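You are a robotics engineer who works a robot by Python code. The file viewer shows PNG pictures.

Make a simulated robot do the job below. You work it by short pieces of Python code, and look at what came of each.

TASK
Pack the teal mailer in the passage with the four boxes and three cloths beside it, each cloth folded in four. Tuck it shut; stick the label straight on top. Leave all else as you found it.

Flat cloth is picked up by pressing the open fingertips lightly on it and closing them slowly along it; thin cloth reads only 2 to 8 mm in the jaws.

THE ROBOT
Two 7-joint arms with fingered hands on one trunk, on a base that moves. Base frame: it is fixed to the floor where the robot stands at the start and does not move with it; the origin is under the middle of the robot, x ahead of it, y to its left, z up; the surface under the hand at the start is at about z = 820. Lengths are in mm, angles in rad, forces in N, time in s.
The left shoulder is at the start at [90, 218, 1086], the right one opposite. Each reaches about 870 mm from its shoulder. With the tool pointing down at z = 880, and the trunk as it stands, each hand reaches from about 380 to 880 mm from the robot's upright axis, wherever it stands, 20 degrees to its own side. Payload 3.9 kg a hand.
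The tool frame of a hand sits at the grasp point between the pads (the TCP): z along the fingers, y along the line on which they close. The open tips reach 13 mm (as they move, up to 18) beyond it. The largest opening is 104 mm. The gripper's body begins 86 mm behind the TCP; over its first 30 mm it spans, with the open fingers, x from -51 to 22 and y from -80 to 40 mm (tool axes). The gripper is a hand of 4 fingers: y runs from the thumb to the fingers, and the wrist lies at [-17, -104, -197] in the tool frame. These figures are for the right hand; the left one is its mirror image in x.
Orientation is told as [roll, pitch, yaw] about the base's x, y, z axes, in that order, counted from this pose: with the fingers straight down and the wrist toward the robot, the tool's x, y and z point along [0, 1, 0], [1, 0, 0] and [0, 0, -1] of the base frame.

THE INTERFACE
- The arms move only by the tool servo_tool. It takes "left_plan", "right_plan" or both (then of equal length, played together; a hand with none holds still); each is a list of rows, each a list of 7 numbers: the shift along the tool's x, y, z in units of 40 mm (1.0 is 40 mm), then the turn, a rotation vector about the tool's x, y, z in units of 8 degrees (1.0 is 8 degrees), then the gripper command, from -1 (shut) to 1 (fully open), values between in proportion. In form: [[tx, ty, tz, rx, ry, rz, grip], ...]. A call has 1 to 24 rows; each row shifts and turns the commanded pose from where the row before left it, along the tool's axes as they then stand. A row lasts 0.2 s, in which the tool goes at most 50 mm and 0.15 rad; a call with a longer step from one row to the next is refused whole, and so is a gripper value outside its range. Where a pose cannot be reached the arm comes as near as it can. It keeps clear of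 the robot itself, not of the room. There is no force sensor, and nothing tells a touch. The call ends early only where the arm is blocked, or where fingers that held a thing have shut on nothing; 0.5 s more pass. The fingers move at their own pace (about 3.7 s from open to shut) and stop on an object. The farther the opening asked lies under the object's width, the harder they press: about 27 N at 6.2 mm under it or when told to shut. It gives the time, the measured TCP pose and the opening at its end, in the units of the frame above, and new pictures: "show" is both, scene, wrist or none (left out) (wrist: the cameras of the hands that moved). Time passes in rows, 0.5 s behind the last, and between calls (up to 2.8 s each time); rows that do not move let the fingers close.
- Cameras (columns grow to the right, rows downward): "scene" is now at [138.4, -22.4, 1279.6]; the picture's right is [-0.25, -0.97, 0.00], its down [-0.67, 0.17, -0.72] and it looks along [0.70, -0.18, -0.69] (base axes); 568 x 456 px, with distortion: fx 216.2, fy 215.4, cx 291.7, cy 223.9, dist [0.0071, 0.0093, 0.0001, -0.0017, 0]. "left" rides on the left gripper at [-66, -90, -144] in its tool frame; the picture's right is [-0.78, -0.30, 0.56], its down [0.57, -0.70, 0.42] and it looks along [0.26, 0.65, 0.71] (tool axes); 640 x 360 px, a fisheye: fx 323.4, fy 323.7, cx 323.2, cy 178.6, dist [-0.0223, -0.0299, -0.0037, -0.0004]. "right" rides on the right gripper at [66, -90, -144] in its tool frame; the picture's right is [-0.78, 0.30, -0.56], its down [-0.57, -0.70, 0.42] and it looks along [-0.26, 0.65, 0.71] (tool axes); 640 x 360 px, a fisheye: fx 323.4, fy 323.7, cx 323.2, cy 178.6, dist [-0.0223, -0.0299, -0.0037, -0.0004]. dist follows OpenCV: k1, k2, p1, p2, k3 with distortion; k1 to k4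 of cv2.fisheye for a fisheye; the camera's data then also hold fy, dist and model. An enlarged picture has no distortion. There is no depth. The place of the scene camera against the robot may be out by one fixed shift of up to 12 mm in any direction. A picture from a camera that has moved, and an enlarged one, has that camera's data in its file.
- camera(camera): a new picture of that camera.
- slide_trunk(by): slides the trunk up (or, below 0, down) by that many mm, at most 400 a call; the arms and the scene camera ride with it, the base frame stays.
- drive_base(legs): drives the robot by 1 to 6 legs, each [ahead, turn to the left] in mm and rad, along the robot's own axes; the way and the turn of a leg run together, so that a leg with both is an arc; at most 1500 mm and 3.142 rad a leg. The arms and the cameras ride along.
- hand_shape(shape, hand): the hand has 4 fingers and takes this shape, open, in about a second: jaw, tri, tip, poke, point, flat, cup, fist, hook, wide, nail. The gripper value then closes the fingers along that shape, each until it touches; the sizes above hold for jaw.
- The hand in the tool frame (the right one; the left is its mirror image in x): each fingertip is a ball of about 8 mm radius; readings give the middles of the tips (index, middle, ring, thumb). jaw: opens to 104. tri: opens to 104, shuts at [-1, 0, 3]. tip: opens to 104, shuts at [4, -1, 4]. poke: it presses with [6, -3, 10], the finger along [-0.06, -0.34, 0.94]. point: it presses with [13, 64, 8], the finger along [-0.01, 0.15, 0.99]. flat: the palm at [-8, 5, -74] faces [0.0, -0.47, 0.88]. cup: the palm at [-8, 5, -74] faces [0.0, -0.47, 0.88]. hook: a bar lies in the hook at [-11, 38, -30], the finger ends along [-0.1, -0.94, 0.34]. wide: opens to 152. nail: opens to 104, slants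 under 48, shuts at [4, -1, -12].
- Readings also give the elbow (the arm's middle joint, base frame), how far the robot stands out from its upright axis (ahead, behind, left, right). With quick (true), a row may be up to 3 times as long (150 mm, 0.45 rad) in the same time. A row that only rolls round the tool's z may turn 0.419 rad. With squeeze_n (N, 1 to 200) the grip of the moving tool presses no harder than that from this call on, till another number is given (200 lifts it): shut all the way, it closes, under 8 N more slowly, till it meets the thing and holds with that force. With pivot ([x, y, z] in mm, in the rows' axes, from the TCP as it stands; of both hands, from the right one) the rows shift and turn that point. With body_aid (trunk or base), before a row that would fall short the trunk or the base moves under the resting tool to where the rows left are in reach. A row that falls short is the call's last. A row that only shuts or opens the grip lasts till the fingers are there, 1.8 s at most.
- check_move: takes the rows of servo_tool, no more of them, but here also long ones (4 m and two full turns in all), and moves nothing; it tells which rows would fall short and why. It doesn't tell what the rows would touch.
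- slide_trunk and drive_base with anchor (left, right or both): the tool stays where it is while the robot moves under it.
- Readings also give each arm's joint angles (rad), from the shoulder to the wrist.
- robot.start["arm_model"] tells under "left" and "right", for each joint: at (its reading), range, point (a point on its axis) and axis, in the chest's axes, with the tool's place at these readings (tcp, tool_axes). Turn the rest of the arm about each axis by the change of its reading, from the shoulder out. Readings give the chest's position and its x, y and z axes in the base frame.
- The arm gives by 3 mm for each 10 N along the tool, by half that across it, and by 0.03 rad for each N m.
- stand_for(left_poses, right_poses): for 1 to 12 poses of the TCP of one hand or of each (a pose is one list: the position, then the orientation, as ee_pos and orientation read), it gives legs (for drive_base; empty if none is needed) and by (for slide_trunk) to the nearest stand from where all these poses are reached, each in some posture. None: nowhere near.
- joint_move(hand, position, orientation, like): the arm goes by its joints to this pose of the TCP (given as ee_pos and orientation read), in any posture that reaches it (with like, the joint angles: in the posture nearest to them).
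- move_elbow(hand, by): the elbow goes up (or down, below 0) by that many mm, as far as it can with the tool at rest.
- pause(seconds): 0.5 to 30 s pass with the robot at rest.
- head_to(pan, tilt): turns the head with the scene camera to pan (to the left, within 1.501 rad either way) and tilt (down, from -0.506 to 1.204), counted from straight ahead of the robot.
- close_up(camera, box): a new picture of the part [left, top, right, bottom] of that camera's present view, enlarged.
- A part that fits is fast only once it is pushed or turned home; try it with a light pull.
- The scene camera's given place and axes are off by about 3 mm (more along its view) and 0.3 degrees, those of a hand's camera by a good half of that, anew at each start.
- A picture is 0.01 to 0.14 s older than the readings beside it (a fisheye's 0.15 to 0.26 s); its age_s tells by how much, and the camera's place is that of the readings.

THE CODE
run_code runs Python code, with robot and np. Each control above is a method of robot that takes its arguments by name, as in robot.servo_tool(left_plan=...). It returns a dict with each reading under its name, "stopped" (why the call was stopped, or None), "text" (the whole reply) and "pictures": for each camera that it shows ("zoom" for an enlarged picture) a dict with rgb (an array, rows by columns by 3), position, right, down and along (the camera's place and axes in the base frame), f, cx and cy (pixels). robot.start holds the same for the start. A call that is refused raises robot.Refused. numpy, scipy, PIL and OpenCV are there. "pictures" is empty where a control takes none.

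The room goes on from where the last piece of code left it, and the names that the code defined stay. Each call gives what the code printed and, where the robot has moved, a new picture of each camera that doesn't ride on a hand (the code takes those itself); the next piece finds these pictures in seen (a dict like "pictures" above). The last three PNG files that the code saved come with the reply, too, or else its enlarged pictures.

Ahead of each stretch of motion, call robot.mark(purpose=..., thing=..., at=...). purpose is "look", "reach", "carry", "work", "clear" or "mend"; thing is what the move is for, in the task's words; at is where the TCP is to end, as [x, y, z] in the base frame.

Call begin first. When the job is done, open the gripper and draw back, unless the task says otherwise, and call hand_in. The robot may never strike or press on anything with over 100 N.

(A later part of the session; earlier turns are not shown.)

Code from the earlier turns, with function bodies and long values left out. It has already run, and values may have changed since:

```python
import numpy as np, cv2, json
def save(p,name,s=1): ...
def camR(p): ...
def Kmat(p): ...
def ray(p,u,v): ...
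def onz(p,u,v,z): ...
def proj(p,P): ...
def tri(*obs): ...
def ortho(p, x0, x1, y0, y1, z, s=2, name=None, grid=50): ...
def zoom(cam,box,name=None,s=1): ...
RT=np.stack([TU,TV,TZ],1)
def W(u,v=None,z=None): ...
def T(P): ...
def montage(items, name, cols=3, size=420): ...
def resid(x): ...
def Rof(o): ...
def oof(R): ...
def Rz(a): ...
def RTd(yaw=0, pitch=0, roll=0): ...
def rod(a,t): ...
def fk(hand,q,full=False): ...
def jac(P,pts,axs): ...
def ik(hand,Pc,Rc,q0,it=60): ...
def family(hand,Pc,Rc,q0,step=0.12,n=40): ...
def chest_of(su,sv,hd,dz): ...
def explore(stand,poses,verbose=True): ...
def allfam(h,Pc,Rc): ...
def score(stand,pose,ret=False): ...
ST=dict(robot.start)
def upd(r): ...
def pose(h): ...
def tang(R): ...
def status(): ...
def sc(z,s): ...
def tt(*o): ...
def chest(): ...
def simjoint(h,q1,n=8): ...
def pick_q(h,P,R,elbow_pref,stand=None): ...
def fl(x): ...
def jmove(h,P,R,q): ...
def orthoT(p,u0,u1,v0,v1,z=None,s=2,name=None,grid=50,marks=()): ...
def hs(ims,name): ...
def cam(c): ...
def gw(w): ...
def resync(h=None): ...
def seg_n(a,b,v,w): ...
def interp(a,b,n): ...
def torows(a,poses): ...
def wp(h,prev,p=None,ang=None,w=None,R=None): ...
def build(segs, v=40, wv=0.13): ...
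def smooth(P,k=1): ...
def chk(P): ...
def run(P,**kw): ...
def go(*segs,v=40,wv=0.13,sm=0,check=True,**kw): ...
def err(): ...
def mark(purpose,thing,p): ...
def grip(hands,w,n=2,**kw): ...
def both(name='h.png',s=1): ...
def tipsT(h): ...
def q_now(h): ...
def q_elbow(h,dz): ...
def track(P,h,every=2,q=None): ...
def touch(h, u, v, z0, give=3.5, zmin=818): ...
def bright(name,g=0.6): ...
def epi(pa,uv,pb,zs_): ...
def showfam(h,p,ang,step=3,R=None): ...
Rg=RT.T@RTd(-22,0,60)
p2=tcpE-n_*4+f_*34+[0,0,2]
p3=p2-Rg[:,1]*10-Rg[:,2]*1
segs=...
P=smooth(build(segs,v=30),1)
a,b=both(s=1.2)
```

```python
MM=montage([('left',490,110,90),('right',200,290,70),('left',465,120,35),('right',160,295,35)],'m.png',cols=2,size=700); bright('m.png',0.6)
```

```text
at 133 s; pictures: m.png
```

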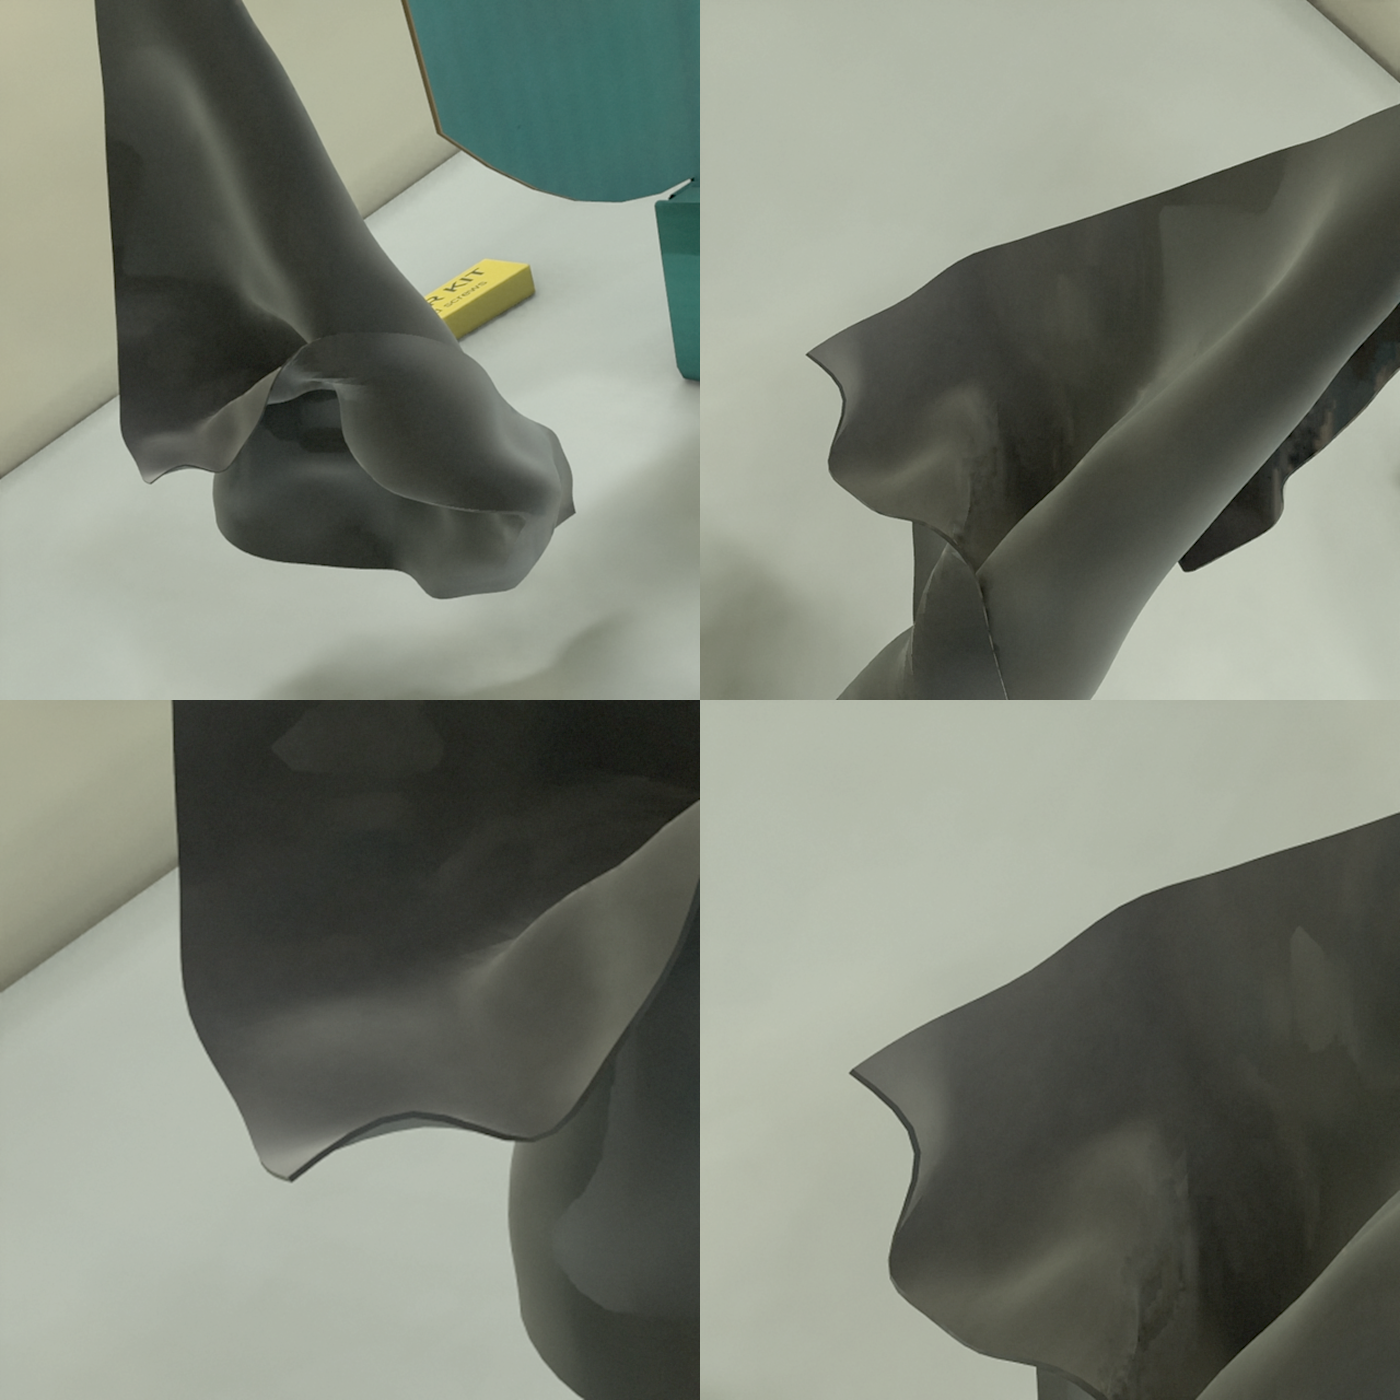

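```python
print('A',tt((MM[2],291,1181),(MM[3],850,1073)),tt((MM[0],151,484),(MM[1],806,354)))
print('bump',tt((MM[2],535,1138),(MM[3],892,1280)))
print('edge junction',tt((MM[0],310,345),(MM[1],978,572)))
print('kink',tt((MM[2],186,1005),(MM[3],1135,897)))
print('C?',tt((MM[0],575,513),(MM[1],1187,571)))
print(T(MM[0]['position']),T(MM[1]['position']))
def curve_match(pa,ptsa,pb,polyb):
    polyb=np.array(polyb,float); dense=np.vstack([np.linspace(polyb[i],polyb[i+1],30) for i in range(len(polyb)-1)])
    for uv in ptsa:
        best=min(((tri((pa,*uv),(pb,*q))) for q in dense),key=lambda r:r[1][0])
        print(uv,T(best[0]).round(0),best[1])
curve_match(MM[0],[(122,420),(116,300),(108,150),(97,10)],MM[1],[(806,354),(900,303),(975,253),(1160,197),(1300,150),(1400,103)])
```

```text
A (array([198.6, 386.5, 978.9]), [0.0, 0.0]) (array([198.6, 386.6, 978.9]), [0.1, 0.1])
bump (array([189.8, 367. , 972.6]), [1.4, 1.4])
edge junction (array([180.7, 332.9, 998.6]), [2.0, 2.0])
kink (array([234.4, 380. , 982. ]), [0.6, 0.6])
C? (array([263.2, 255.9, 836.9]), [36.3, 36.3])
[ -12.28946196  428.48596141 1119.9       ] [  61.74011269  342.20199953 1230.5       ]
(122, 420) [223. 379. 992.] [0.0, 0.0]
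(116, 300) [ 191.  371. 1043.] [0.0, 0.0]
(108, 150) [ 204.  351. 1075.] [0.0, 0.0]
(97, 10) [ 209.  337. 1103.] [0.0, 0.0]
at 133 s; pictures: none, as the robot has not moved
```

```python
print(proj(a,W(198.6,386.5,978.9))*1.2,proj(b,W(198.6,386.5,978.9))*1.2)
print('bottom',[T(onz(MM[0],470,597,z)).round(0) for z in (860,880,900,920)])
RgL=RT.T@RTd(35,0,-58); pre=np.array([182,362,915.])-RgL[:,2]*95; print(pre)
segs=[dict(left=dict(p=(125,470,1000),ang=(15,-12,-28)),right=dict(p=(220,312,1115),ang=(45,-25,0)),n=6),dict(left=dict(p=tuple(pre),ang=(35,0,-58),w=36),right=dict(p=(222,310,1068),ang=(68,-25,0)),n=7),dict(n=3)]
P=smooth(build(segs,v=30),1); print(chk(P)); track(P,'right',4); track(P,'left',3);
```

```text
[555.36249553 159.6913873 ] [159.59477916 358.11768104]
bottom [array([192., 312., 860.]), array([176., 321., 880.]), array([161., 330., 900.]), array([145., 339., 920.])]
[135.79006154 427.9946315  965.3423301 ]
every row is in reach
r 0 True tcp [ 216  315 1136] wr [  55  238 1270] el [  75  -88 1151] m 0.42 j 6 [ 0.9  0.5 -1.1  2.  -0.  -1.6  1.3]
r 4 True tcp [ 219  312 1119] wr [  94  185 1253] el [  73 -149 1157] m 0.44 j 4 [ 0.8  0.6 -1.   2.1  0.1 -1.2  1.1]
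r 8 True tcp [ 221  311 1095] wr [ 132  156 1229] el [  70 -182 1170] m 0.46 j 4 [ 0.8  0.8 -1.   2.1  0.3 -0.8  0.9]
r 12 True tcp [ 222  310 1070] wr [ 171  139 1204] el [  77 -198 1196] m 0.52 j 4 [ 0.9  0.9 -1.1  2.   0.5 -0.6  0.7]
r 15 True tcp [ 222  310 1068] wr [ 171  139 1202] el [  77 -198 1195] m 0.53 j 4 [ 0.9  0.9 -1.1  2.   0.5 -0.5  0.7]
l 0 True tcp [ 125  491 1017] wr [ -43  516 1161] el [-347  408 1024] m 0.27 j 4 [-0.1  0.3  0.   2.2  0.5 -1.1 -0.1]
l 3 True tcp [ 125  478 1007] wr [ -38  529 1151] el [-335  398 1020] m 0.31 j 4 [-0.1  0.2  0.1  2.2  0.6 -1.2  0.1]
l 6 True tcp [127 464 995] wr [ -37  537 1129] el [-329  380 1016] m 0.35 j 4 [-0.1  0.2  0.1  2.2  0.7 -1.2  0.2]
l 9 True tcp [131 446 980] wr [ -43  528 1093] el [-331  343 1012] m 0.38 j 4 [-0.1  0.1  0.1  2.1  0.7 -1.1  0.3]
l 12 True tcp [135 429 967] wr [ -51  513 1057] el [-331  307 1012] m 0.33 j 2 [-0.2 -0.1  0.1  2.1  0.7 -1.1  0.4]
l 15 True tcp [136 428 965] wr [ -50  512 1055] el [-331  305 1012] m 0.33 j 2 [-0.2 -0.1  0.1  2.1  0.7 -1.1  0.4]
at 133 s; pictures: scene
```

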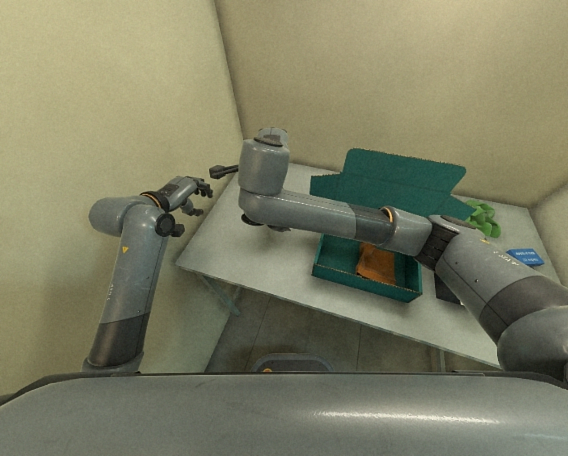

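```python
mark('reach','grey cloth',(182,362,915))
segs=[dict(left=dict(p=(125,462,1000),ang=(25,-12,-25)),right=dict(p=(220,312,1115),ang=(45,-25,0)),n=7),dict(left=dict(p=(130,432,965),ang=(38,0,-56),w=36),right=dict(p=(222,310,1068),ang=(68,-25,0)),n=8),dict(n=4)]
P=smooth(build(segs,v=30),1); print(chk(P)); run(P); status(); err()
a,b=both(s=1.2); bright('h.png',0.75)
zs=zoom('scene',[215,150,315,250],'zs.png',1.8); bright('zs.png',0.7)
```

```text
every row is in reach
t 136.6 stopped None
left T [129.2 431.  965.8] ypr [ 38.4  -0.2 -56. ] grip 33.6 jaw elbow [-383.  370. 1023.] q [-0.28  0.22 -0.05  2.14  0.68 -0.82  0.69]
right T [ 222.7  309.2 1067.2] ypr [ 67.6 -24.9   0. ] grip 0.0 jaw elbow [  77. -199. 1195.] q [ 0.86  0.86 -1.12  1.99  0.53 -0.55  0.69]
base [-316.   91.] 16.9 chest z 1301.8 out [620.0, 240.0, 370.0, 460.0]
left meas-cmd [-0.8 -1.   0.8] rot [ 0.12 -0.12  0.4 ] w 33.6 tips [[-9.7, 26.3, 3.9], [10.9, 25.6, 4.1], [32.1, 26.3, 1.6], [0.0, -26.6, 3.4]]
right meas-cmd [ 0.7 -0.8 -0.8] rot [-0.07  0.03 -0.38] w 0.0 tips [[7.2, -1.1, 3.2], [-11.0, 8.3, 6.7], [-29.2, -5.2, -1.9], [-5.6, -1.0, 2.1]]
at 137 s; pictures: scene, h.png, zs.png
```

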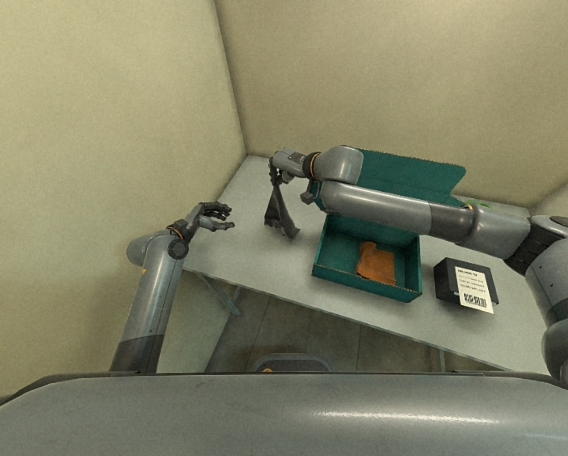

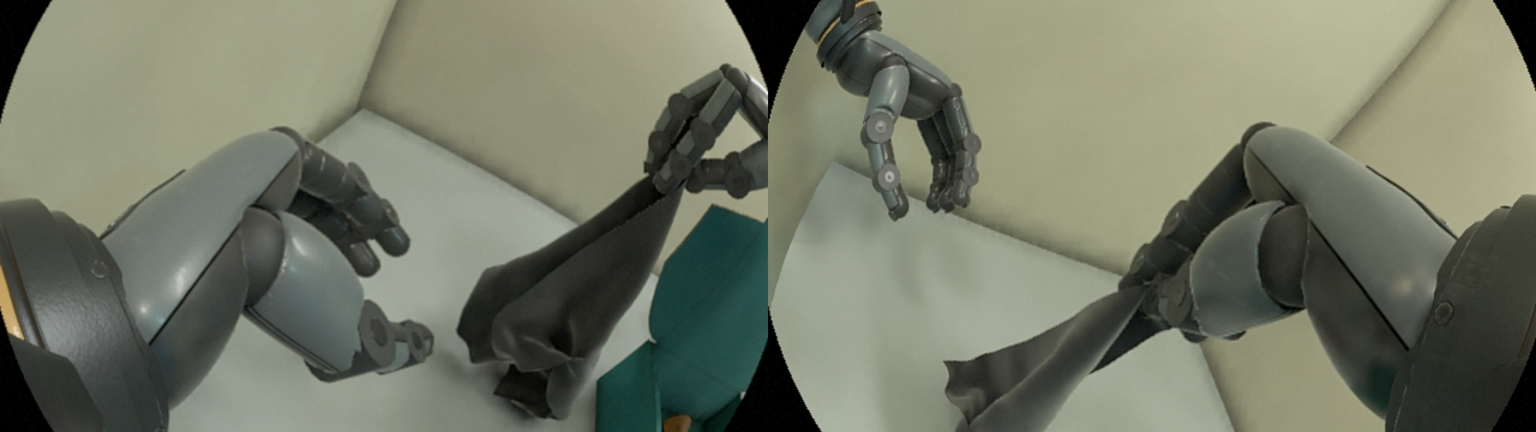

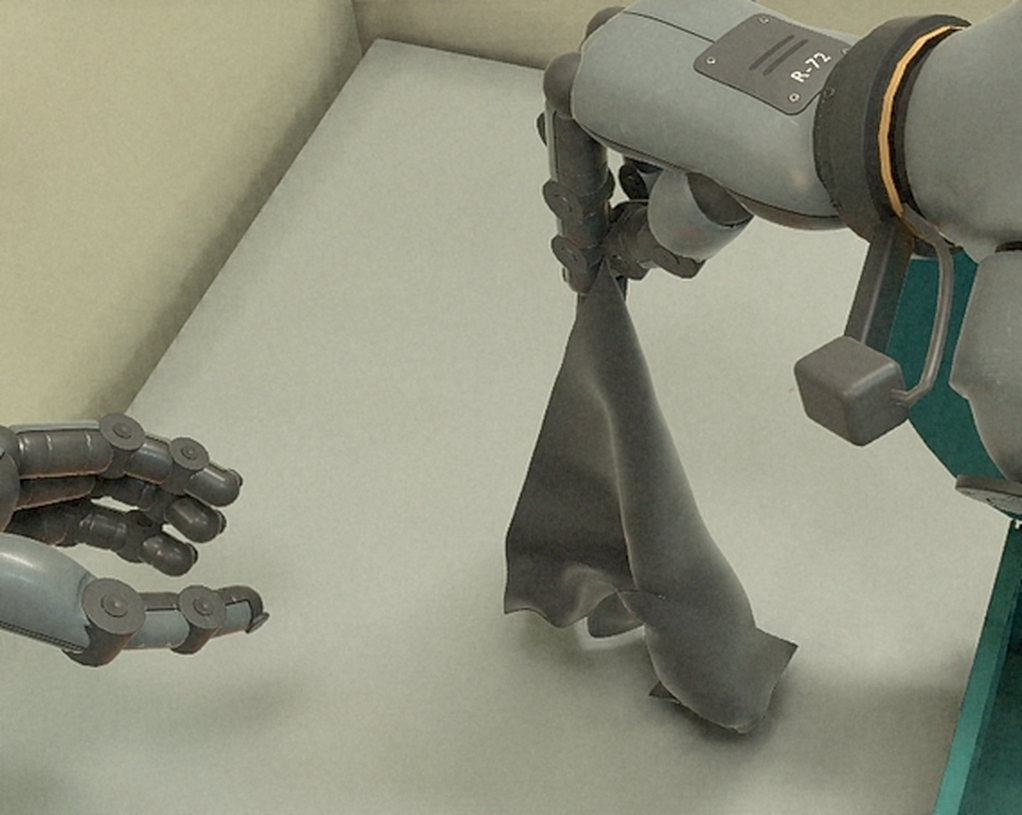

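```python
MM=montage([('scene',272,218,16),('left',435,285,60),('right',175,318,40)],'m.png',cols=3,size=600); bright('m.png',0.55)
```

```text
at 137 s; pictures: m.png
```

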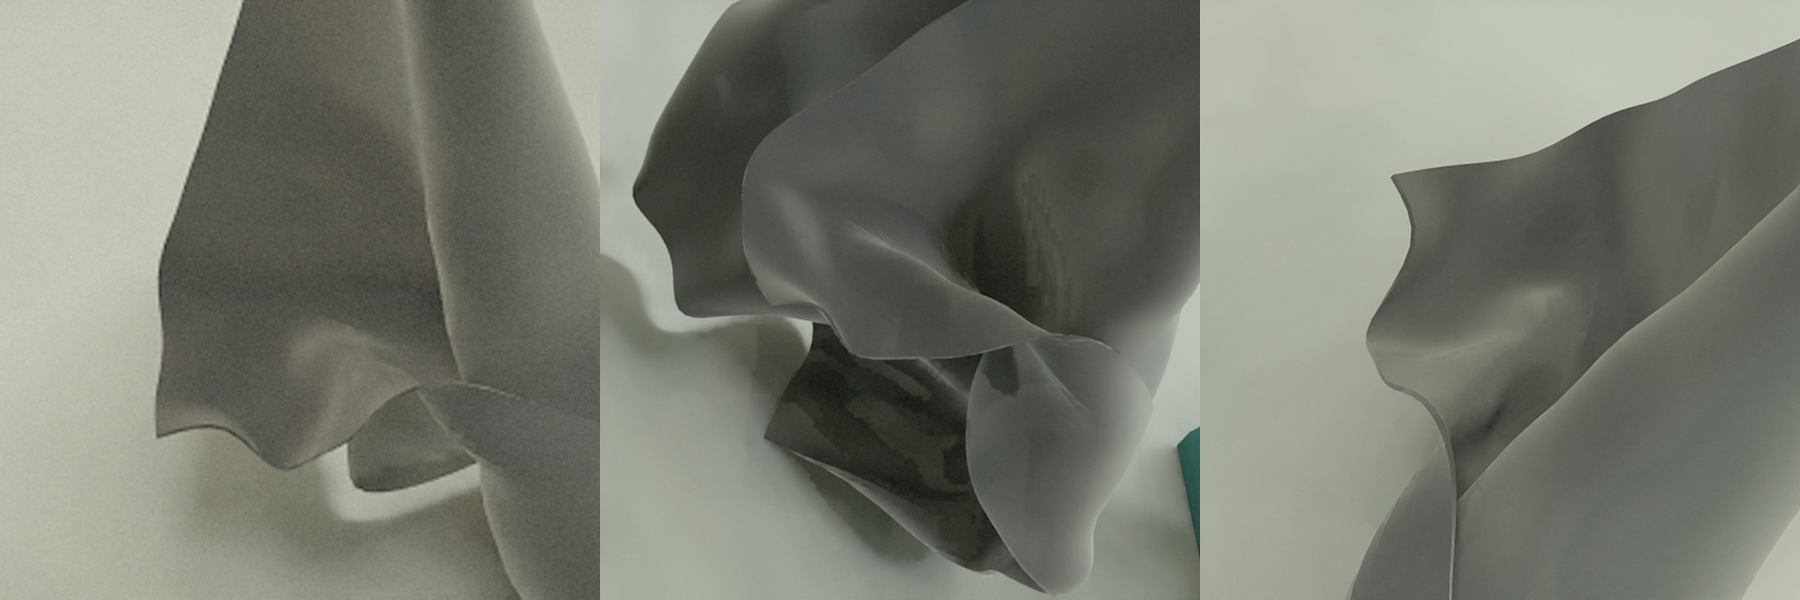

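```python
SHIFT=np.array([-4.,4.5,-5.])
def sh(p):
    q=dict(p); q['position']=np.array(p['position'])+SHIFT; return q
S_=sh(MM[0])
for n,(s,l,r) in dict(A=((157,437),(778,305),(1392,177)),kink=((160,270),(748,165),(1540,152)),bump=((288,469),(860,357),(1367,340)),junc=((418,387),(1050,335),(1455,460))).items():
    print(n,'sr',tt((S_,*s),(MM[2],*r)),'lr',tt((MM[1],*l),(MM[2],*r)),'sl',tt((S_,*s),(MM[1],*l)))
curve_match(S_,[(160,350),(160,270),(190,170),(215,85),(240,5)],MM[1],[(778,305),(752,270),(742,220),(748,165),(775,128),(850,85),(900,45),(975,0)])
print(tipsT('left').round(0)); P_,R_=pose('left'); tp=P_+np.array(ST['left_fingertips'])@R_.T
print(proj(sh(sc(zs,1.8)),tp).round(0))
```

```text
A sr (array([168. , 338.5, 913.8]), [1.6, 1.6]) lr (array([169.5, 340.9, 907.5]), [0.9, 0.9]) sl (array([171.2, 341.4, 908.4]), [1.2, 1.2])
kink sr (array([187.1, 340.4, 930.5]), [6.4, 6.4]) lr (array([195.4, 350.5, 908.2]), [5.2, 5.2]) sl (array([203.1, 352.7, 910.4]), [2.6, 2.6])
bump sr (array([169.7, 314.8, 911.8]), [1.7, 1.7]) lr (array([172.5, 318.4, 901.3]), [1.0, 1.0]) sl (array([175. , 318.9, 902.2]), [1.5, 1.5])
junc sr (array([178.1, 291.6, 933. ]), [2.9, 2.9]) lr (array([180.1, 291.8, 925.9]), [0.9, 0.9]) sl (array([179.8, 294.7, 929.7]), [1.7, 1.7])
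(160, 350) [193. 350. 904.] [0.0, 0.0]
(160, 270) [203. 352. 915.] [0.1, 0.1]
(190, 170) [206. 345. 942.] [0.0, 0.0]
(215, 85) [210. 340. 963.] [0.0, 0.0]
(240, 5) [218. 337. 970.] [4.0, 4.0]
[[155. 441. 972.]
 [148. 449. 955.]
 [140. 460. 938.]
 [110. 412. 964.]]
[[228. 493.]
 [210. 530.]
 [184. 565.]
 [248. 615.]]
at 137 s; pictures: none, as the robot has not moved
```

```python
def Rzy(zh,zdown,ytilt,side=1):
    # table-frame tool rotation: z heading/dip; y horizontal to the left(side=1) of z, tilted down by ytilt
    zh,zd,yt=np.radians([zh,zdown,ytilt])
    z=np.array([np.cos(zh)*np.cos(zd),np.sin(zh)*np.cos(zd),-np.sin(zd)]); y0=side*np.array([-np.sin(zh),np.cos(zh),0]); d=np.cross(z,y0); d=d if d[2]<0 else -d
    y=np.cos(yt)*y0+np.sin(yt)*d; return np.stack([np.cross(y,z),y,z],1)
RgL=Rzy(-60,15,52); cA=np.array([189,333,906.]); pre=cA-RgL[:,2]*60; print(RgL.round(2),pre)
segs=[dict(left=dict(p=tuple(pre),R=RT@RgL,w=38)),dict(left=dict(p=tuple(cA)),v=20),dict(n=1)]
P=build(segs); print(chk(P)); track(P,'left',2);
print('far lobe',tt((S_,360,490),(MM[1],680,312)))
```

```text
[[-0.76  0.43  0.48]
 [-0.26  0.48 -0.84]
 [-0.59 -0.76 -0.26]] [160.02222521 383.19097822 921.52914271]
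every row is in reach
l 0 True tcp [134 426 960] wr [ -51  500 1061] el [-372  366 1020] m 0.4 j 4 [-0.2  0.2 -0.   2.1  0.7 -0.9  0.8]
l 2 True tcp [141 414 949] wr [ -34  496 1059] el [-352  355 1015] m 0.44 j 4 [-0.2  0.1 -0.   2.1  0.6 -1.   1. ]
l 4 True tcp [149 401 938] wr [ -18  494 1055] el [-333  347 1013] m 0.48 j 2 [-0.1  0.1 -0.   2.   0.6 -1.1  1.1]
l 6 True tcp [156 389 927] wr [  -1  493 1047] el [-315  340 1012] m 0.44 j 2 [-0.1  0.  -0.   2.   0.6 -1.2  1.3]
l 8 True tcp [170 366 916] wr [  17  476 1037] el [-301  330 1012] m 0.39 j 2 [-0.1 -0.  -0.   1.9  0.6 -1.2  1.4]
l 10 True tcp [189 333 906] wr [  36  442 1026] el [-290  316 1012] m 0.34 j 2 [-0.  -0.1 -0.1  1.8  0.5 -1.2  1.4]
l 11 True tcp [189 333 906] wr [  36  442 1026] el [-290  316 1012] m 0.34 j 2 [-0.  -0.1 -0.1  1.8  0.5 -1.2  1.4]
far lobe (array([223.6, 327.6, 824.1]), [1.6, 1.6])
at 137 s; pictures: scene
```

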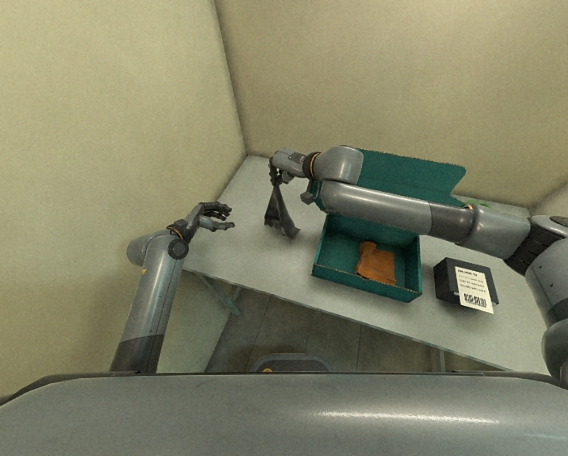

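```python
mark('reach','grey cloth',tuple(cA))
run(smooth(P,1),squeeze_n=10); status()
MM=montage([('scene',270,218,22),('left',350,240,70),('right',165,310,50)],'m.png',cols=3,size=600); bright('m.png',0.55)
```

```text
t 140.4 stopped None
left T [188.3 332.8 906.6] ypr [ 48.4  49.7 -66.4] grip 36.5 jaw elbow [-311.  385. 1016.] q [-0.04  0.21 -0.26  1.86  0.64 -1.04  1.63]
right T [ 222.8  309.3 1067. ] ypr [ 68.  -24.9   0. ] grip 0.0 jaw elbow [  77. -199. 1196.] q [ 0.86  0.87 -1.13  1.98  0.55 -0.55  0.68]
base [-316.   91.] 16.9 chest z 1301.4 out [620.0, 240.0, 340.0, 460.0]
at 140 s; pictures: scene, m.png
```

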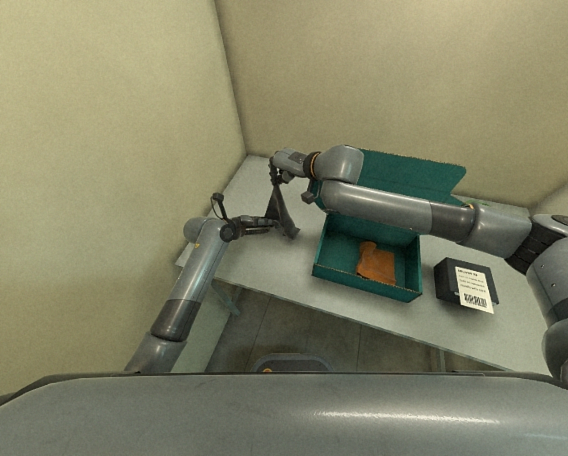

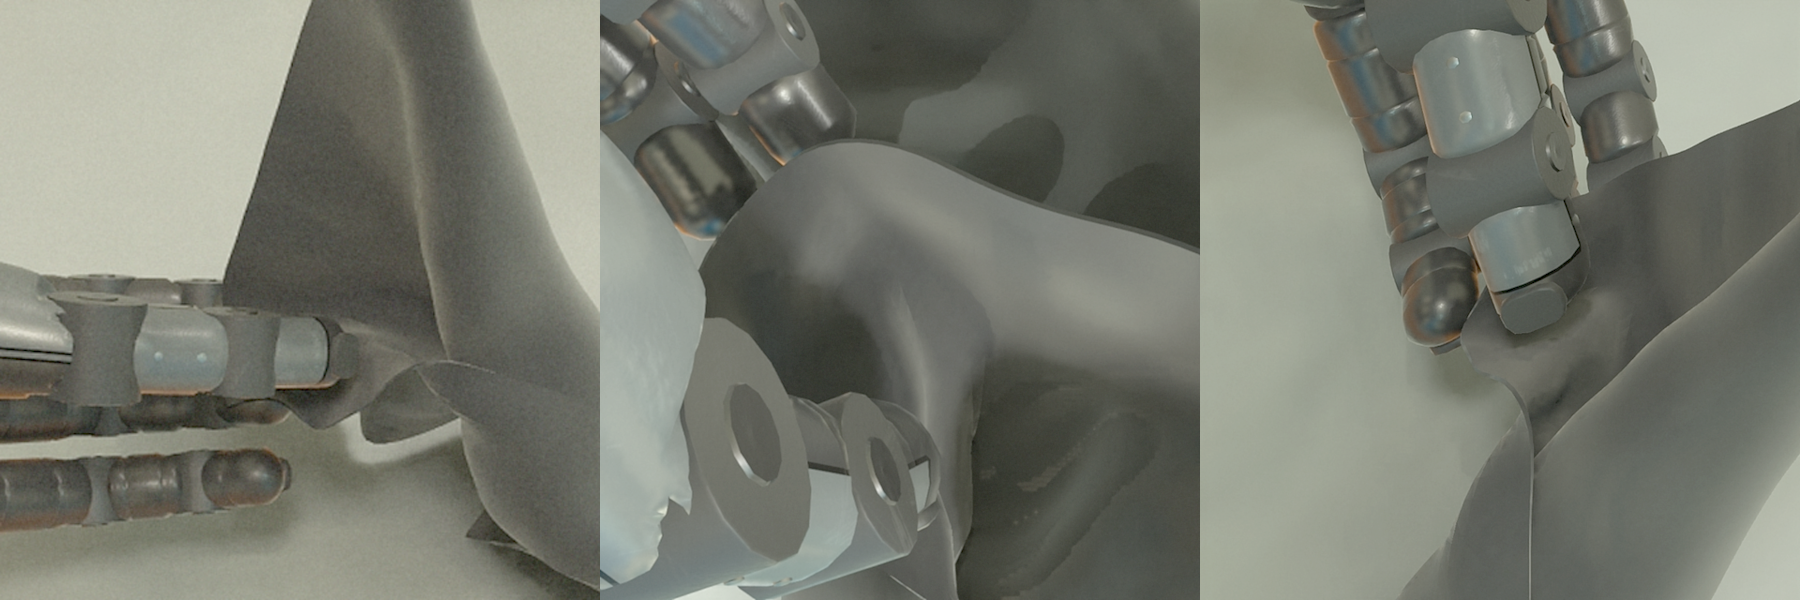

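```python
mark('work','grey cloth',tuple(cA))
grip('left',0,n=2,squeeze_n=10); err()
MM=montage([('scene',270,218,22),('left',350,240,70),('right',165,310,50)],'m.png',cols=3,size=600); bright('m.png',0.55)
segs=[dict(left=dict(p=(205,400,985),ang=(30,10,-40)),right=dict(p=(225,300,1085),ang=(45,-20,0))),dict(left=dict(p=(230,470,1100),ang=(5,-15,-10)),right=dict(p=(230,295,1104),ang=(8,-15,8))),dict(n=3)]
P=smooth(build(segs,v=25),1); print(chk(P)); track(P,'left',3); track(P,'right',3)
print([round(float(np.linalg.norm(x[0]-y[0]))) for x,y in zip(P['left'],P['right'])])
```

```text
left meas-cmd [-0.7 -0.5  0.9] rot [-0.01  0.07  0.04] w 0.0 tips [[-6.8, 4.8, 5.3], [10.4, 5.9, 5.4], [28.5, -0.4, -0.1], [1.0, -6.1, 4.2]]
right meas-cmd [ 0.9 -1.  -1. ] rot [-0.12  0.05  0.02] w 0.0 tips [[7.2, -1.1, 3.2], [-11.0, 8.3, 6.7], [-29.2, -5.2, -1.9], [-5.6, -1.0, 2.1]]
every row is in reach
l 0 True tcp [191 341 916] wr [  41  449 1042] el [-305  400 1020] m 0.64 j 4 [-0.   0.3 -0.3  1.9  0.6 -1.   1.6]
l 3 True tcp [197 366 946] wr [  55  466 1086] el [-291  443 1035] m 0.6 j 4 [ 0.1  0.4 -0.3  1.9  0.6 -1.1  1.4]
l 6 True tcp [203 392 975] wr [  65  478 1128] el [-278  481 1055] m 0.57 j 4 [ 0.2  0.5 -0.3  1.9  0.6 -1.1  1.2]
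l 9 True tcp [ 212  420 1018] wr [  72  488 1177] el [-265  515 1081] m 0.53 j 4 [ 0.2  0.7 -0.3  2.   0.7 -1.1  1. ]
l 12 True tcp [ 223  450 1067] wr [  75  499 1227] el [-253  545 1113] m 0.5 j 4 [ 0.3  0.8 -0.3  2.   0.7 -1.1  0.7]
l 15 True tcp [ 230  470 1100] wr [  76  507 1257] el [-249  561 1135] m 0.49 j 4 [ 0.4  0.9 -0.3  2.   0.7 -1.1  0.6]
l 17 True tcp [ 230  470 1100] wr [  76  507 1257] el [-249  561 1135] m 0.49 j 4 [ 0.4  0.9 -0.3  2.   0.7 -1.1  0.6]
r 0 True tcp [ 222  309 1070] wr [ 164  142 1206] el [  74 -196 1189] m 0.51 j 4 [ 0.8  0.8 -1.1  2.   0.5 -0.6  0.7]
r 3 True tcp [ 224  305 1076] wr [ 143  152 1218] el [  71 -187 1175] m 0.48 j 4 [ 0.8  0.8 -1.1  2.   0.4 -0.8  0.9]
r 6 True tcp [ 225  301 1083] wr [ 125  166 1230] el [  72 -173 1167] m 0.47 j 4 [ 0.8  0.7 -1.1  2.   0.3 -1.   1. ]
r 9 True tcp [ 226  299 1090] wr [ 106  186 1241] el [  72 -151 1156] m 0.47 j 4 [ 0.8  0.7 -1.   2.   0.2 -1.2  1.2]
r 12 True tcp [ 229  296 1099] wr [  92  211 1253] el [  71 -119 1147] m 0.52 j 4 [ 0.8  0.5 -1.   2.   0.1 -1.5  1.3]
r 15 True tcp [ 230  295 1104] wr [  87  230 1263] el [  70  -96 1143] m 0.38 j 6 [ 0.9  0.5 -1.   2.   0.1 -1.6  1.5]
r 17 True tcp [ 230  295 1104] wr [  87  230 1263] el [  70  -96 1143] m 0.38 j 6 [ 0.9  0.5 -1.   2.   0.1 -1.6  1.5]
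[161, 155, 151, 147, 144, 143, 142, 142, 141, 142, 145, 150, 157, 165, 172, 175, 175, 175]
at 143 s; pictures: scene, m.png
```

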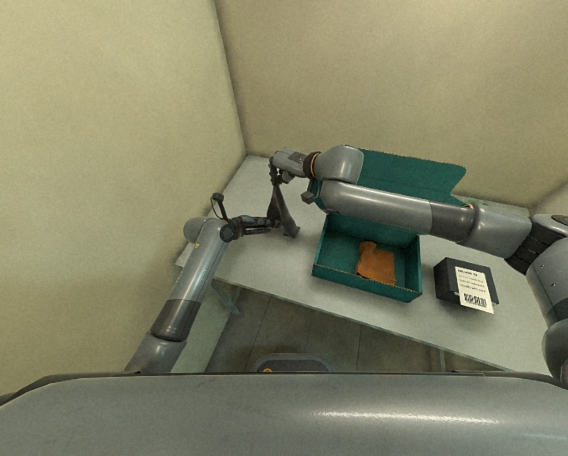

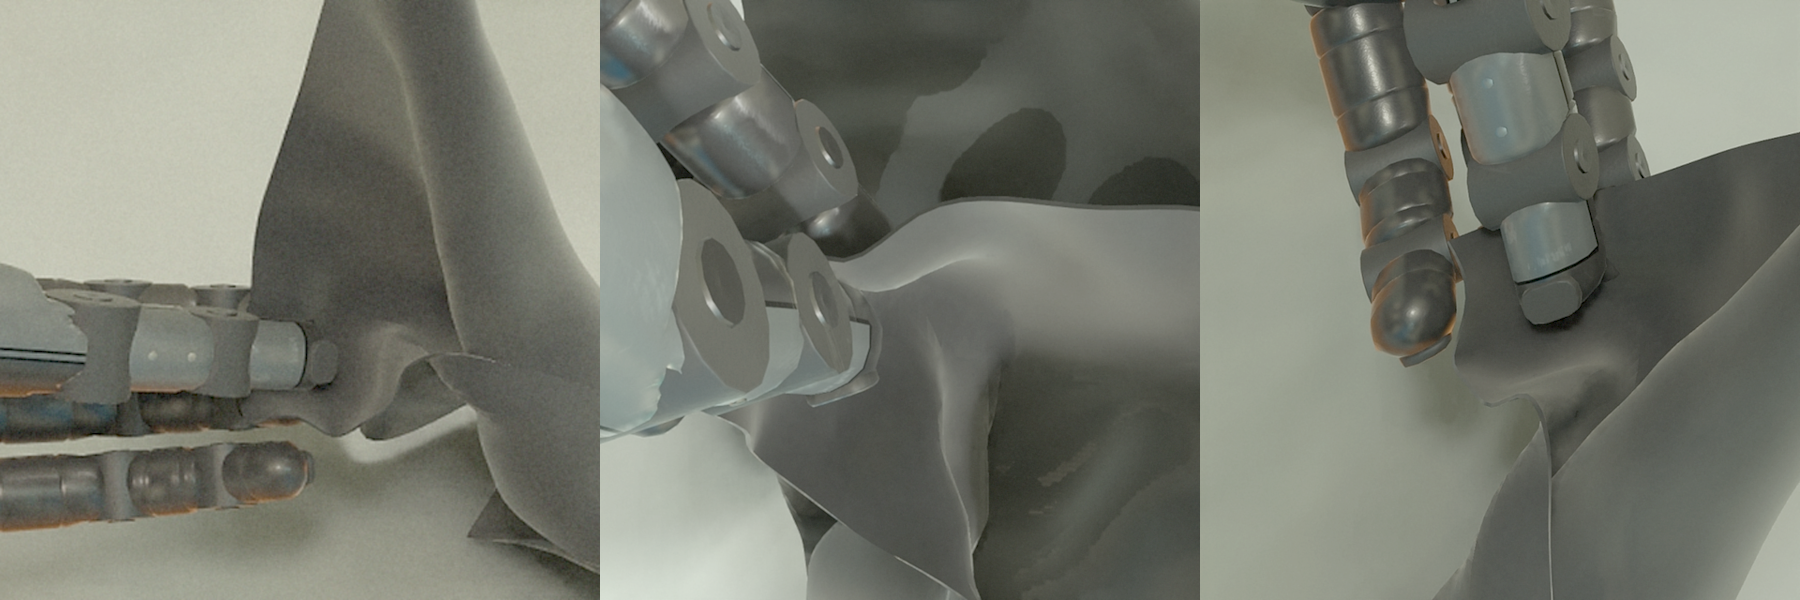

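```python
mark('work','grey cloth',(240,465,1100))
go(dict(left=dict(p=(205,400,985),ang=(30,10,-40)),right=dict(p=(225,300,1085),ang=(45,-20,0))),v=25); status()
segs=[dict(left=dict(p=(245,465,1105),ang=(8,-15,-10)),right=dict(p=(245,298,1109),ang=(8,-15,8))),dict(n=3)]
P=build(segs,v=25)
for dz in (-30,-40):
    q=q_elbow('left',dz); track(P,'left',4,q)
```

```text
t 145.2 stopped None
left T [204.3 400.  986. ] ypr [ 30.2   9.9 -40.2] grip 0.0 jaw elbow [-276.  491. 1062.] q [ 0.18  0.57 -0.33  1.96  0.65 -1.09  1.08]
right T [ 225.9  299.8 1084.4] ypr [ 45.  -20.1   0. ] grip 0.0 jaw elbow [  72. -167. 1164.] q [ 0.81  0.72 -1.05  2.05  0.26 -1.06  1.02]
base [-316.   91.] 16.9 chest z 1301.4 out [630.0, 240.0, 440.0, 430.0]
l 0 True tcp [ 212  411 1005] wr [  72  483 1164] el [-253  443 1040] m 0.56 j 4 [ 0.2  0.4 -0.2  1.9  0.5 -1.2  0.8]
l 4 True tcp [ 238  454 1085] wr [  87  491 1245] el [-222  496 1079] m 0.54 j 4 [ 0.4  0.5 -0.2  2.   0.5 -1.2  0.5]
l 8 True tcp [ 245  465 1105] wr [  89  494 1262] el [-216  508 1090] m 0.54 j 4 [ 0.4  0.6 -0.2  2.   0.5 -1.2  0.5]
l 0 True tcp [ 212  411 1005] wr [  72  483 1164] el [-238  395 1027] m 0.57 j 2 [ 0.2  0.2 -0.1  1.9  0.4 -1.3  0.7]
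l 4 True tcp [ 238  454 1085] wr [  87  491 1245] el [-207  453 1058] m 0.55 j 4 [ 0.4  0.4 -0.1  2.   0.4 -1.3  0.4]
l 8 True tcp [ 245  465 1105] wr [  89  494 1262] el [-201  466 1068] m 0.55 j 4 [ 0.4  0.4 -0.1  2.   0.5 -1.3  0.3]
at 145 s; pictures: scene
```

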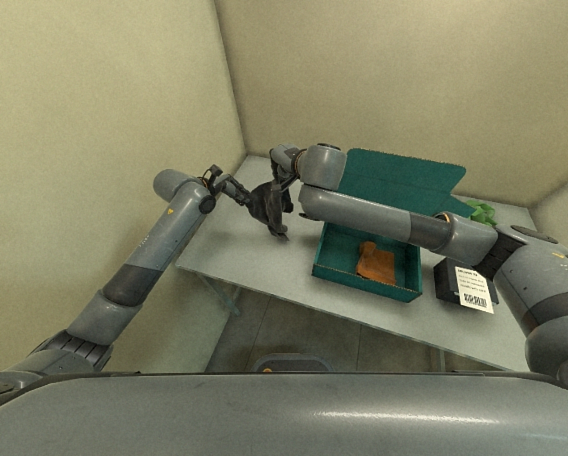

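```python
upd(robot.move_elbow(hand='left',by=-42)); status()
if T(ST['left_elbow'])[1]<420:
    run(P); status(); err()
a,b=both(s=1.2); bright('h.png',0.75)
zs=zoom('scene',[190,110,330,250],'zs.png',1.8); bright('zs.png',0.7)
```

```text
t 148.9 stopped None
left T [204.2 399.9 985.8] ypr [ 30.1  10.1 -40.3] grip 0.0 jaw elbow [-252.  394. 1024.] q [ 0.15  0.18 -0.1   1.93  0.48 -1.3   0.78]
right T [ 226.1  299.5 1084.3] ypr [ 45.  -20.1   0. ] grip 0.0 jaw elbow [  72. -168. 1164.] q [ 0.81  0.72 -1.05  2.05  0.26 -1.06  1.02]
base [-316.   91.] 16.9 chest z 1301.5 out [630.0, 240.0, 330.0, 430.0]
t 150.9 stopped None
left T [ 244.3  464.6 1106.2] ypr [  8.4 -15.3  -9.9] grip 0.0 jaw elbow [-209.  485. 1077.] q [ 0.39  0.48 -0.18  1.97  0.49 -1.27  0.39]
right T [ 245.8  296.8 1108.2] ypr [  7.7 -15.    7.9] grip 0.0 jaw elbow [  73.  -92. 1149.] q [ 0.87  0.46 -0.99  1.9   0.12 -1.6   1.44]
base [-316.   91.] 16.9 chest z 1302.4 out [680.0, 240.0, 420.0, 360.0]
left meas-cmd [-0.7 -0.4  1.2] rot [ 0.13 -0.28  0.45] w 0.0 tips [[-6.8, 3.7, 3.5], [10.4, 5.9, 5.4], [28.5, -0.4, -0.1], [3.4, -6.1, 4.7]]
right meas-cmd [ 0.8 -1.2 -0.8] rot [-0.09 -0.02 -0.34] w 0.0 tips [[8.1, 0.0, 2.8], [-11.0, 8.3, 6.7], [-29.2, -5.2, -1.9], [-5.2, 0.0, 1.4]]
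at 153 s; pictures: scene, h.png, zs.png
```

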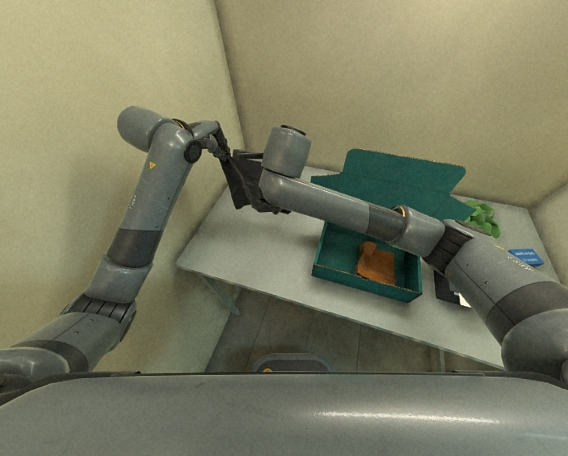

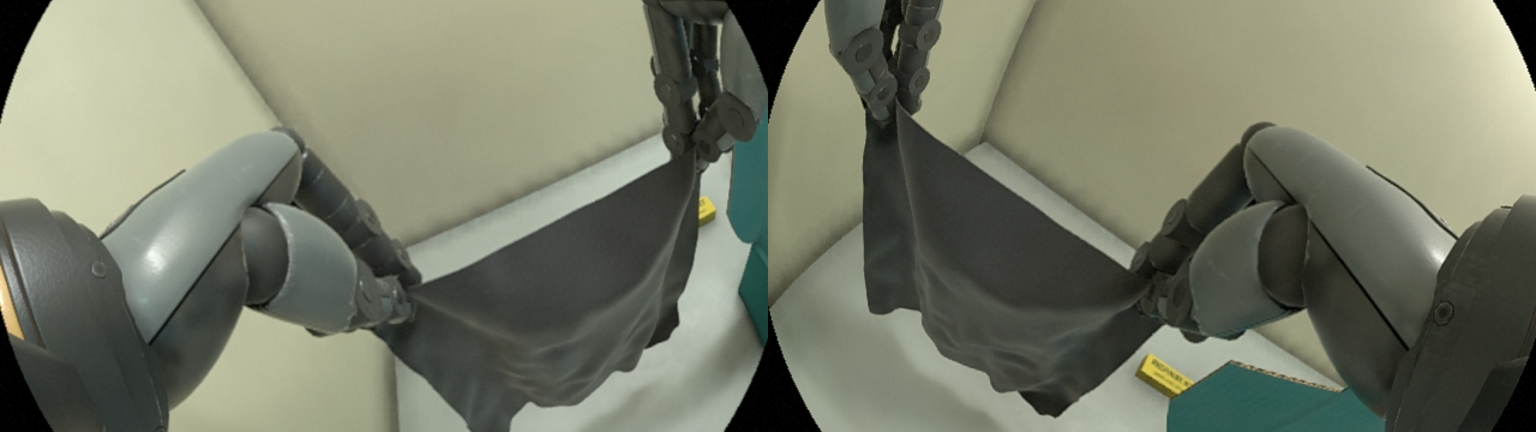

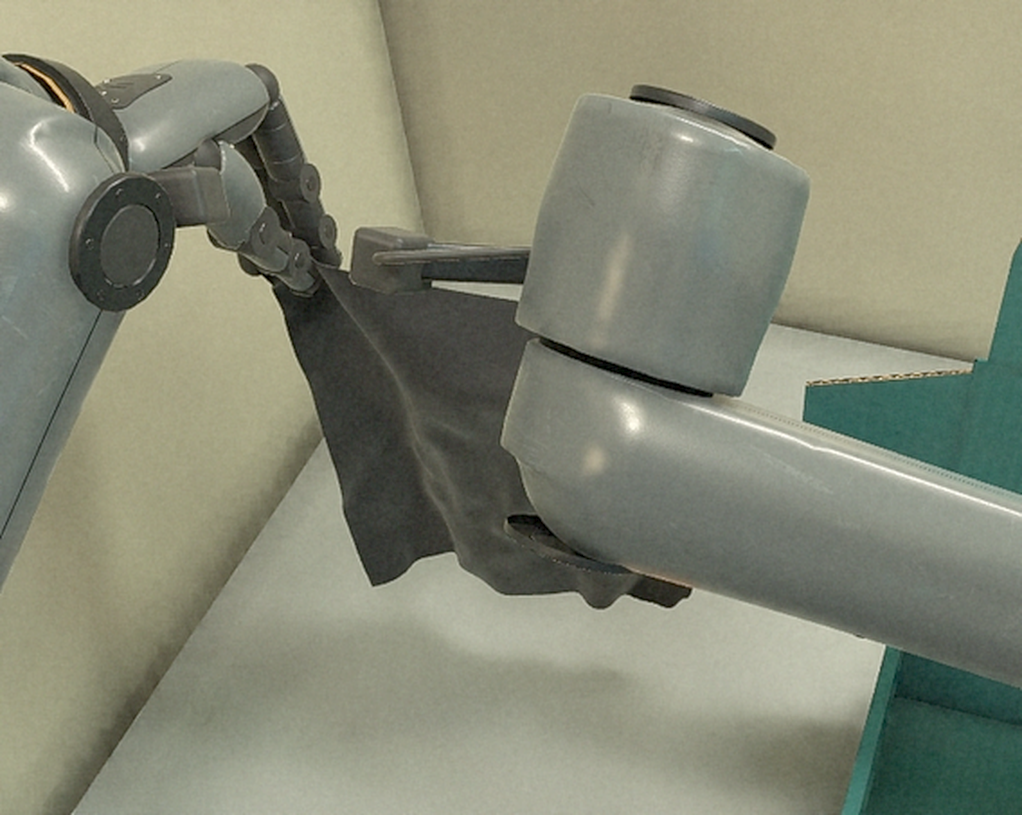

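```python
MM=montage([('left',550,200,90),('right',250,300,75),('right',120,220,80),('scene',270,205,28),('left',440,310,70),('right',330,260,50)],'m.png',cols=3,size=600); bright('m.png',0.55)
```

```text
at 153 s; pictures: m.png
```

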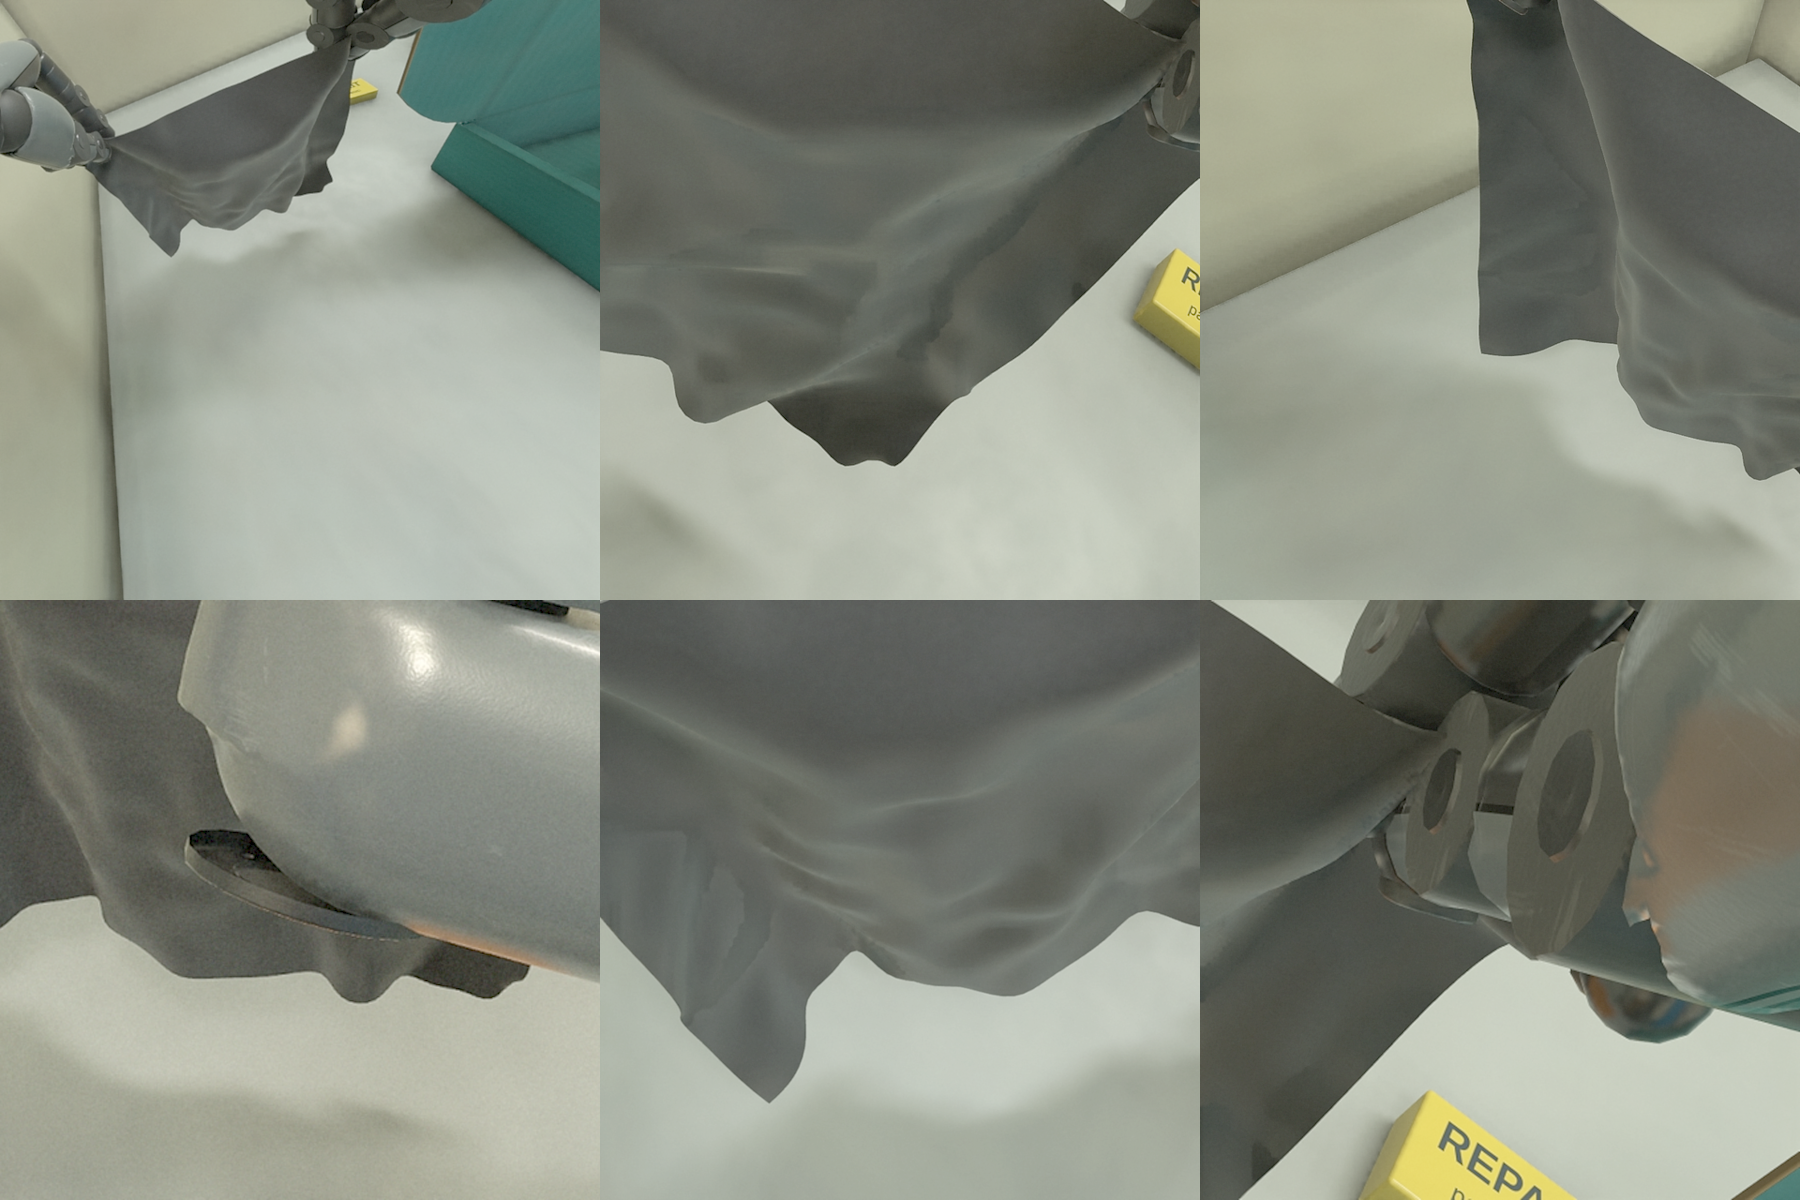

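```python
mark('work','grey cloth',(140,472,950))
segs=[dict(left=dict(p=(262,470,1080)),right=dict(p=(262,302,1084)),n=3),dict(left=dict(p=(140,472,950),ang=(3,-10,-8)),right=dict(p=(140,302,954),ang=(3,-10,6)),n=10),dict(n=2)]
P=smooth(build(segs),1); print(chk(P)); track(P,'left',5); track(P,'right',5)
run(P); status()
a,b=both(s=1.2); bright('h.png',0.7)
hs([orthoT(p,50,350,220,560,s=2,z=821) for p in (a,b)],'o.png'); bright('o.png',0.7)
```

```text
every row is in reach
l 0 True tcp [ 251  467 1097] wr [  95  496 1254] el [-207  484 1077] m 0.58 j 4 [ 0.4  0.5 -0.2  1.9  0.5 -1.2  0.4]
l 5 True tcp [ 225  471 1041] wr [  75  502 1203] el [-245  478 1061] m 0.56 j 4 [ 0.3  0.5 -0.2  2.   0.5 -1.2  0.3]
l 10 True tcp [164 472 976] wr [  22  507 1145] el [-312  470 1049] m 0.47 j 4 [ 0.   0.5 -0.2  2.   0.5 -1.1  0.2]
l 14 True tcp [140 472 950] wr [   2  509 1121] el [-338  466 1048] m 0.45 j 4 [-0.   0.5 -0.2  2.1  0.5 -1.   0.2]
r 0 True tcp [ 251  299 1101] wr [ 108  235 1259] el [  73  -93 1147] m 0.44 j 6 [ 0.9  0.5 -1.   1.9  0.1 -1.6  1.4]
r 5 True tcp [ 225  302 1045] wr [  85  244 1208] el [  57  -93 1125] m 0.45 j 6 [ 0.8  0.4 -1.1  1.9  0.  -1.6  1.5]
r 10 True tcp [164 302 980] wr [  28  254 1150] el [  29  -89 1096] m 0.38 j 6 [ 0.7  0.4 -1.2  1.8 -0.1 -1.6  1.6]
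r 14 True tcp [140 302 954] wr [   6  258 1127] el [  17  -87 1085] m 0.37 j 6 [ 0.7  0.3 -1.3  1.8 -0.1 -1.6  1.7]
t 155.7 stopped None
left T [138.6 472.  950.7] ypr [ 3.2 -9.9 -8.2] grip 0.0 jaw elbow [-340.  467. 1047.] q [-0.05  0.52 -0.19  2.07  0.52 -1.04  0.2 ]
right T [140.8 302.3 953.4] ypr [ 2.8 -9.8  5.9] grip 0.0 jaw elbow [  20.  -86. 1087.] q [ 0.66  0.33 -1.29  1.83 -0.11 -1.65  1.71]
base [-316.   91.] 16.9 chest z 1301.6 out [590.0, 240.0, 440.0, 320.0]
at 156 s; pictures: scene, h.png, o.png
```

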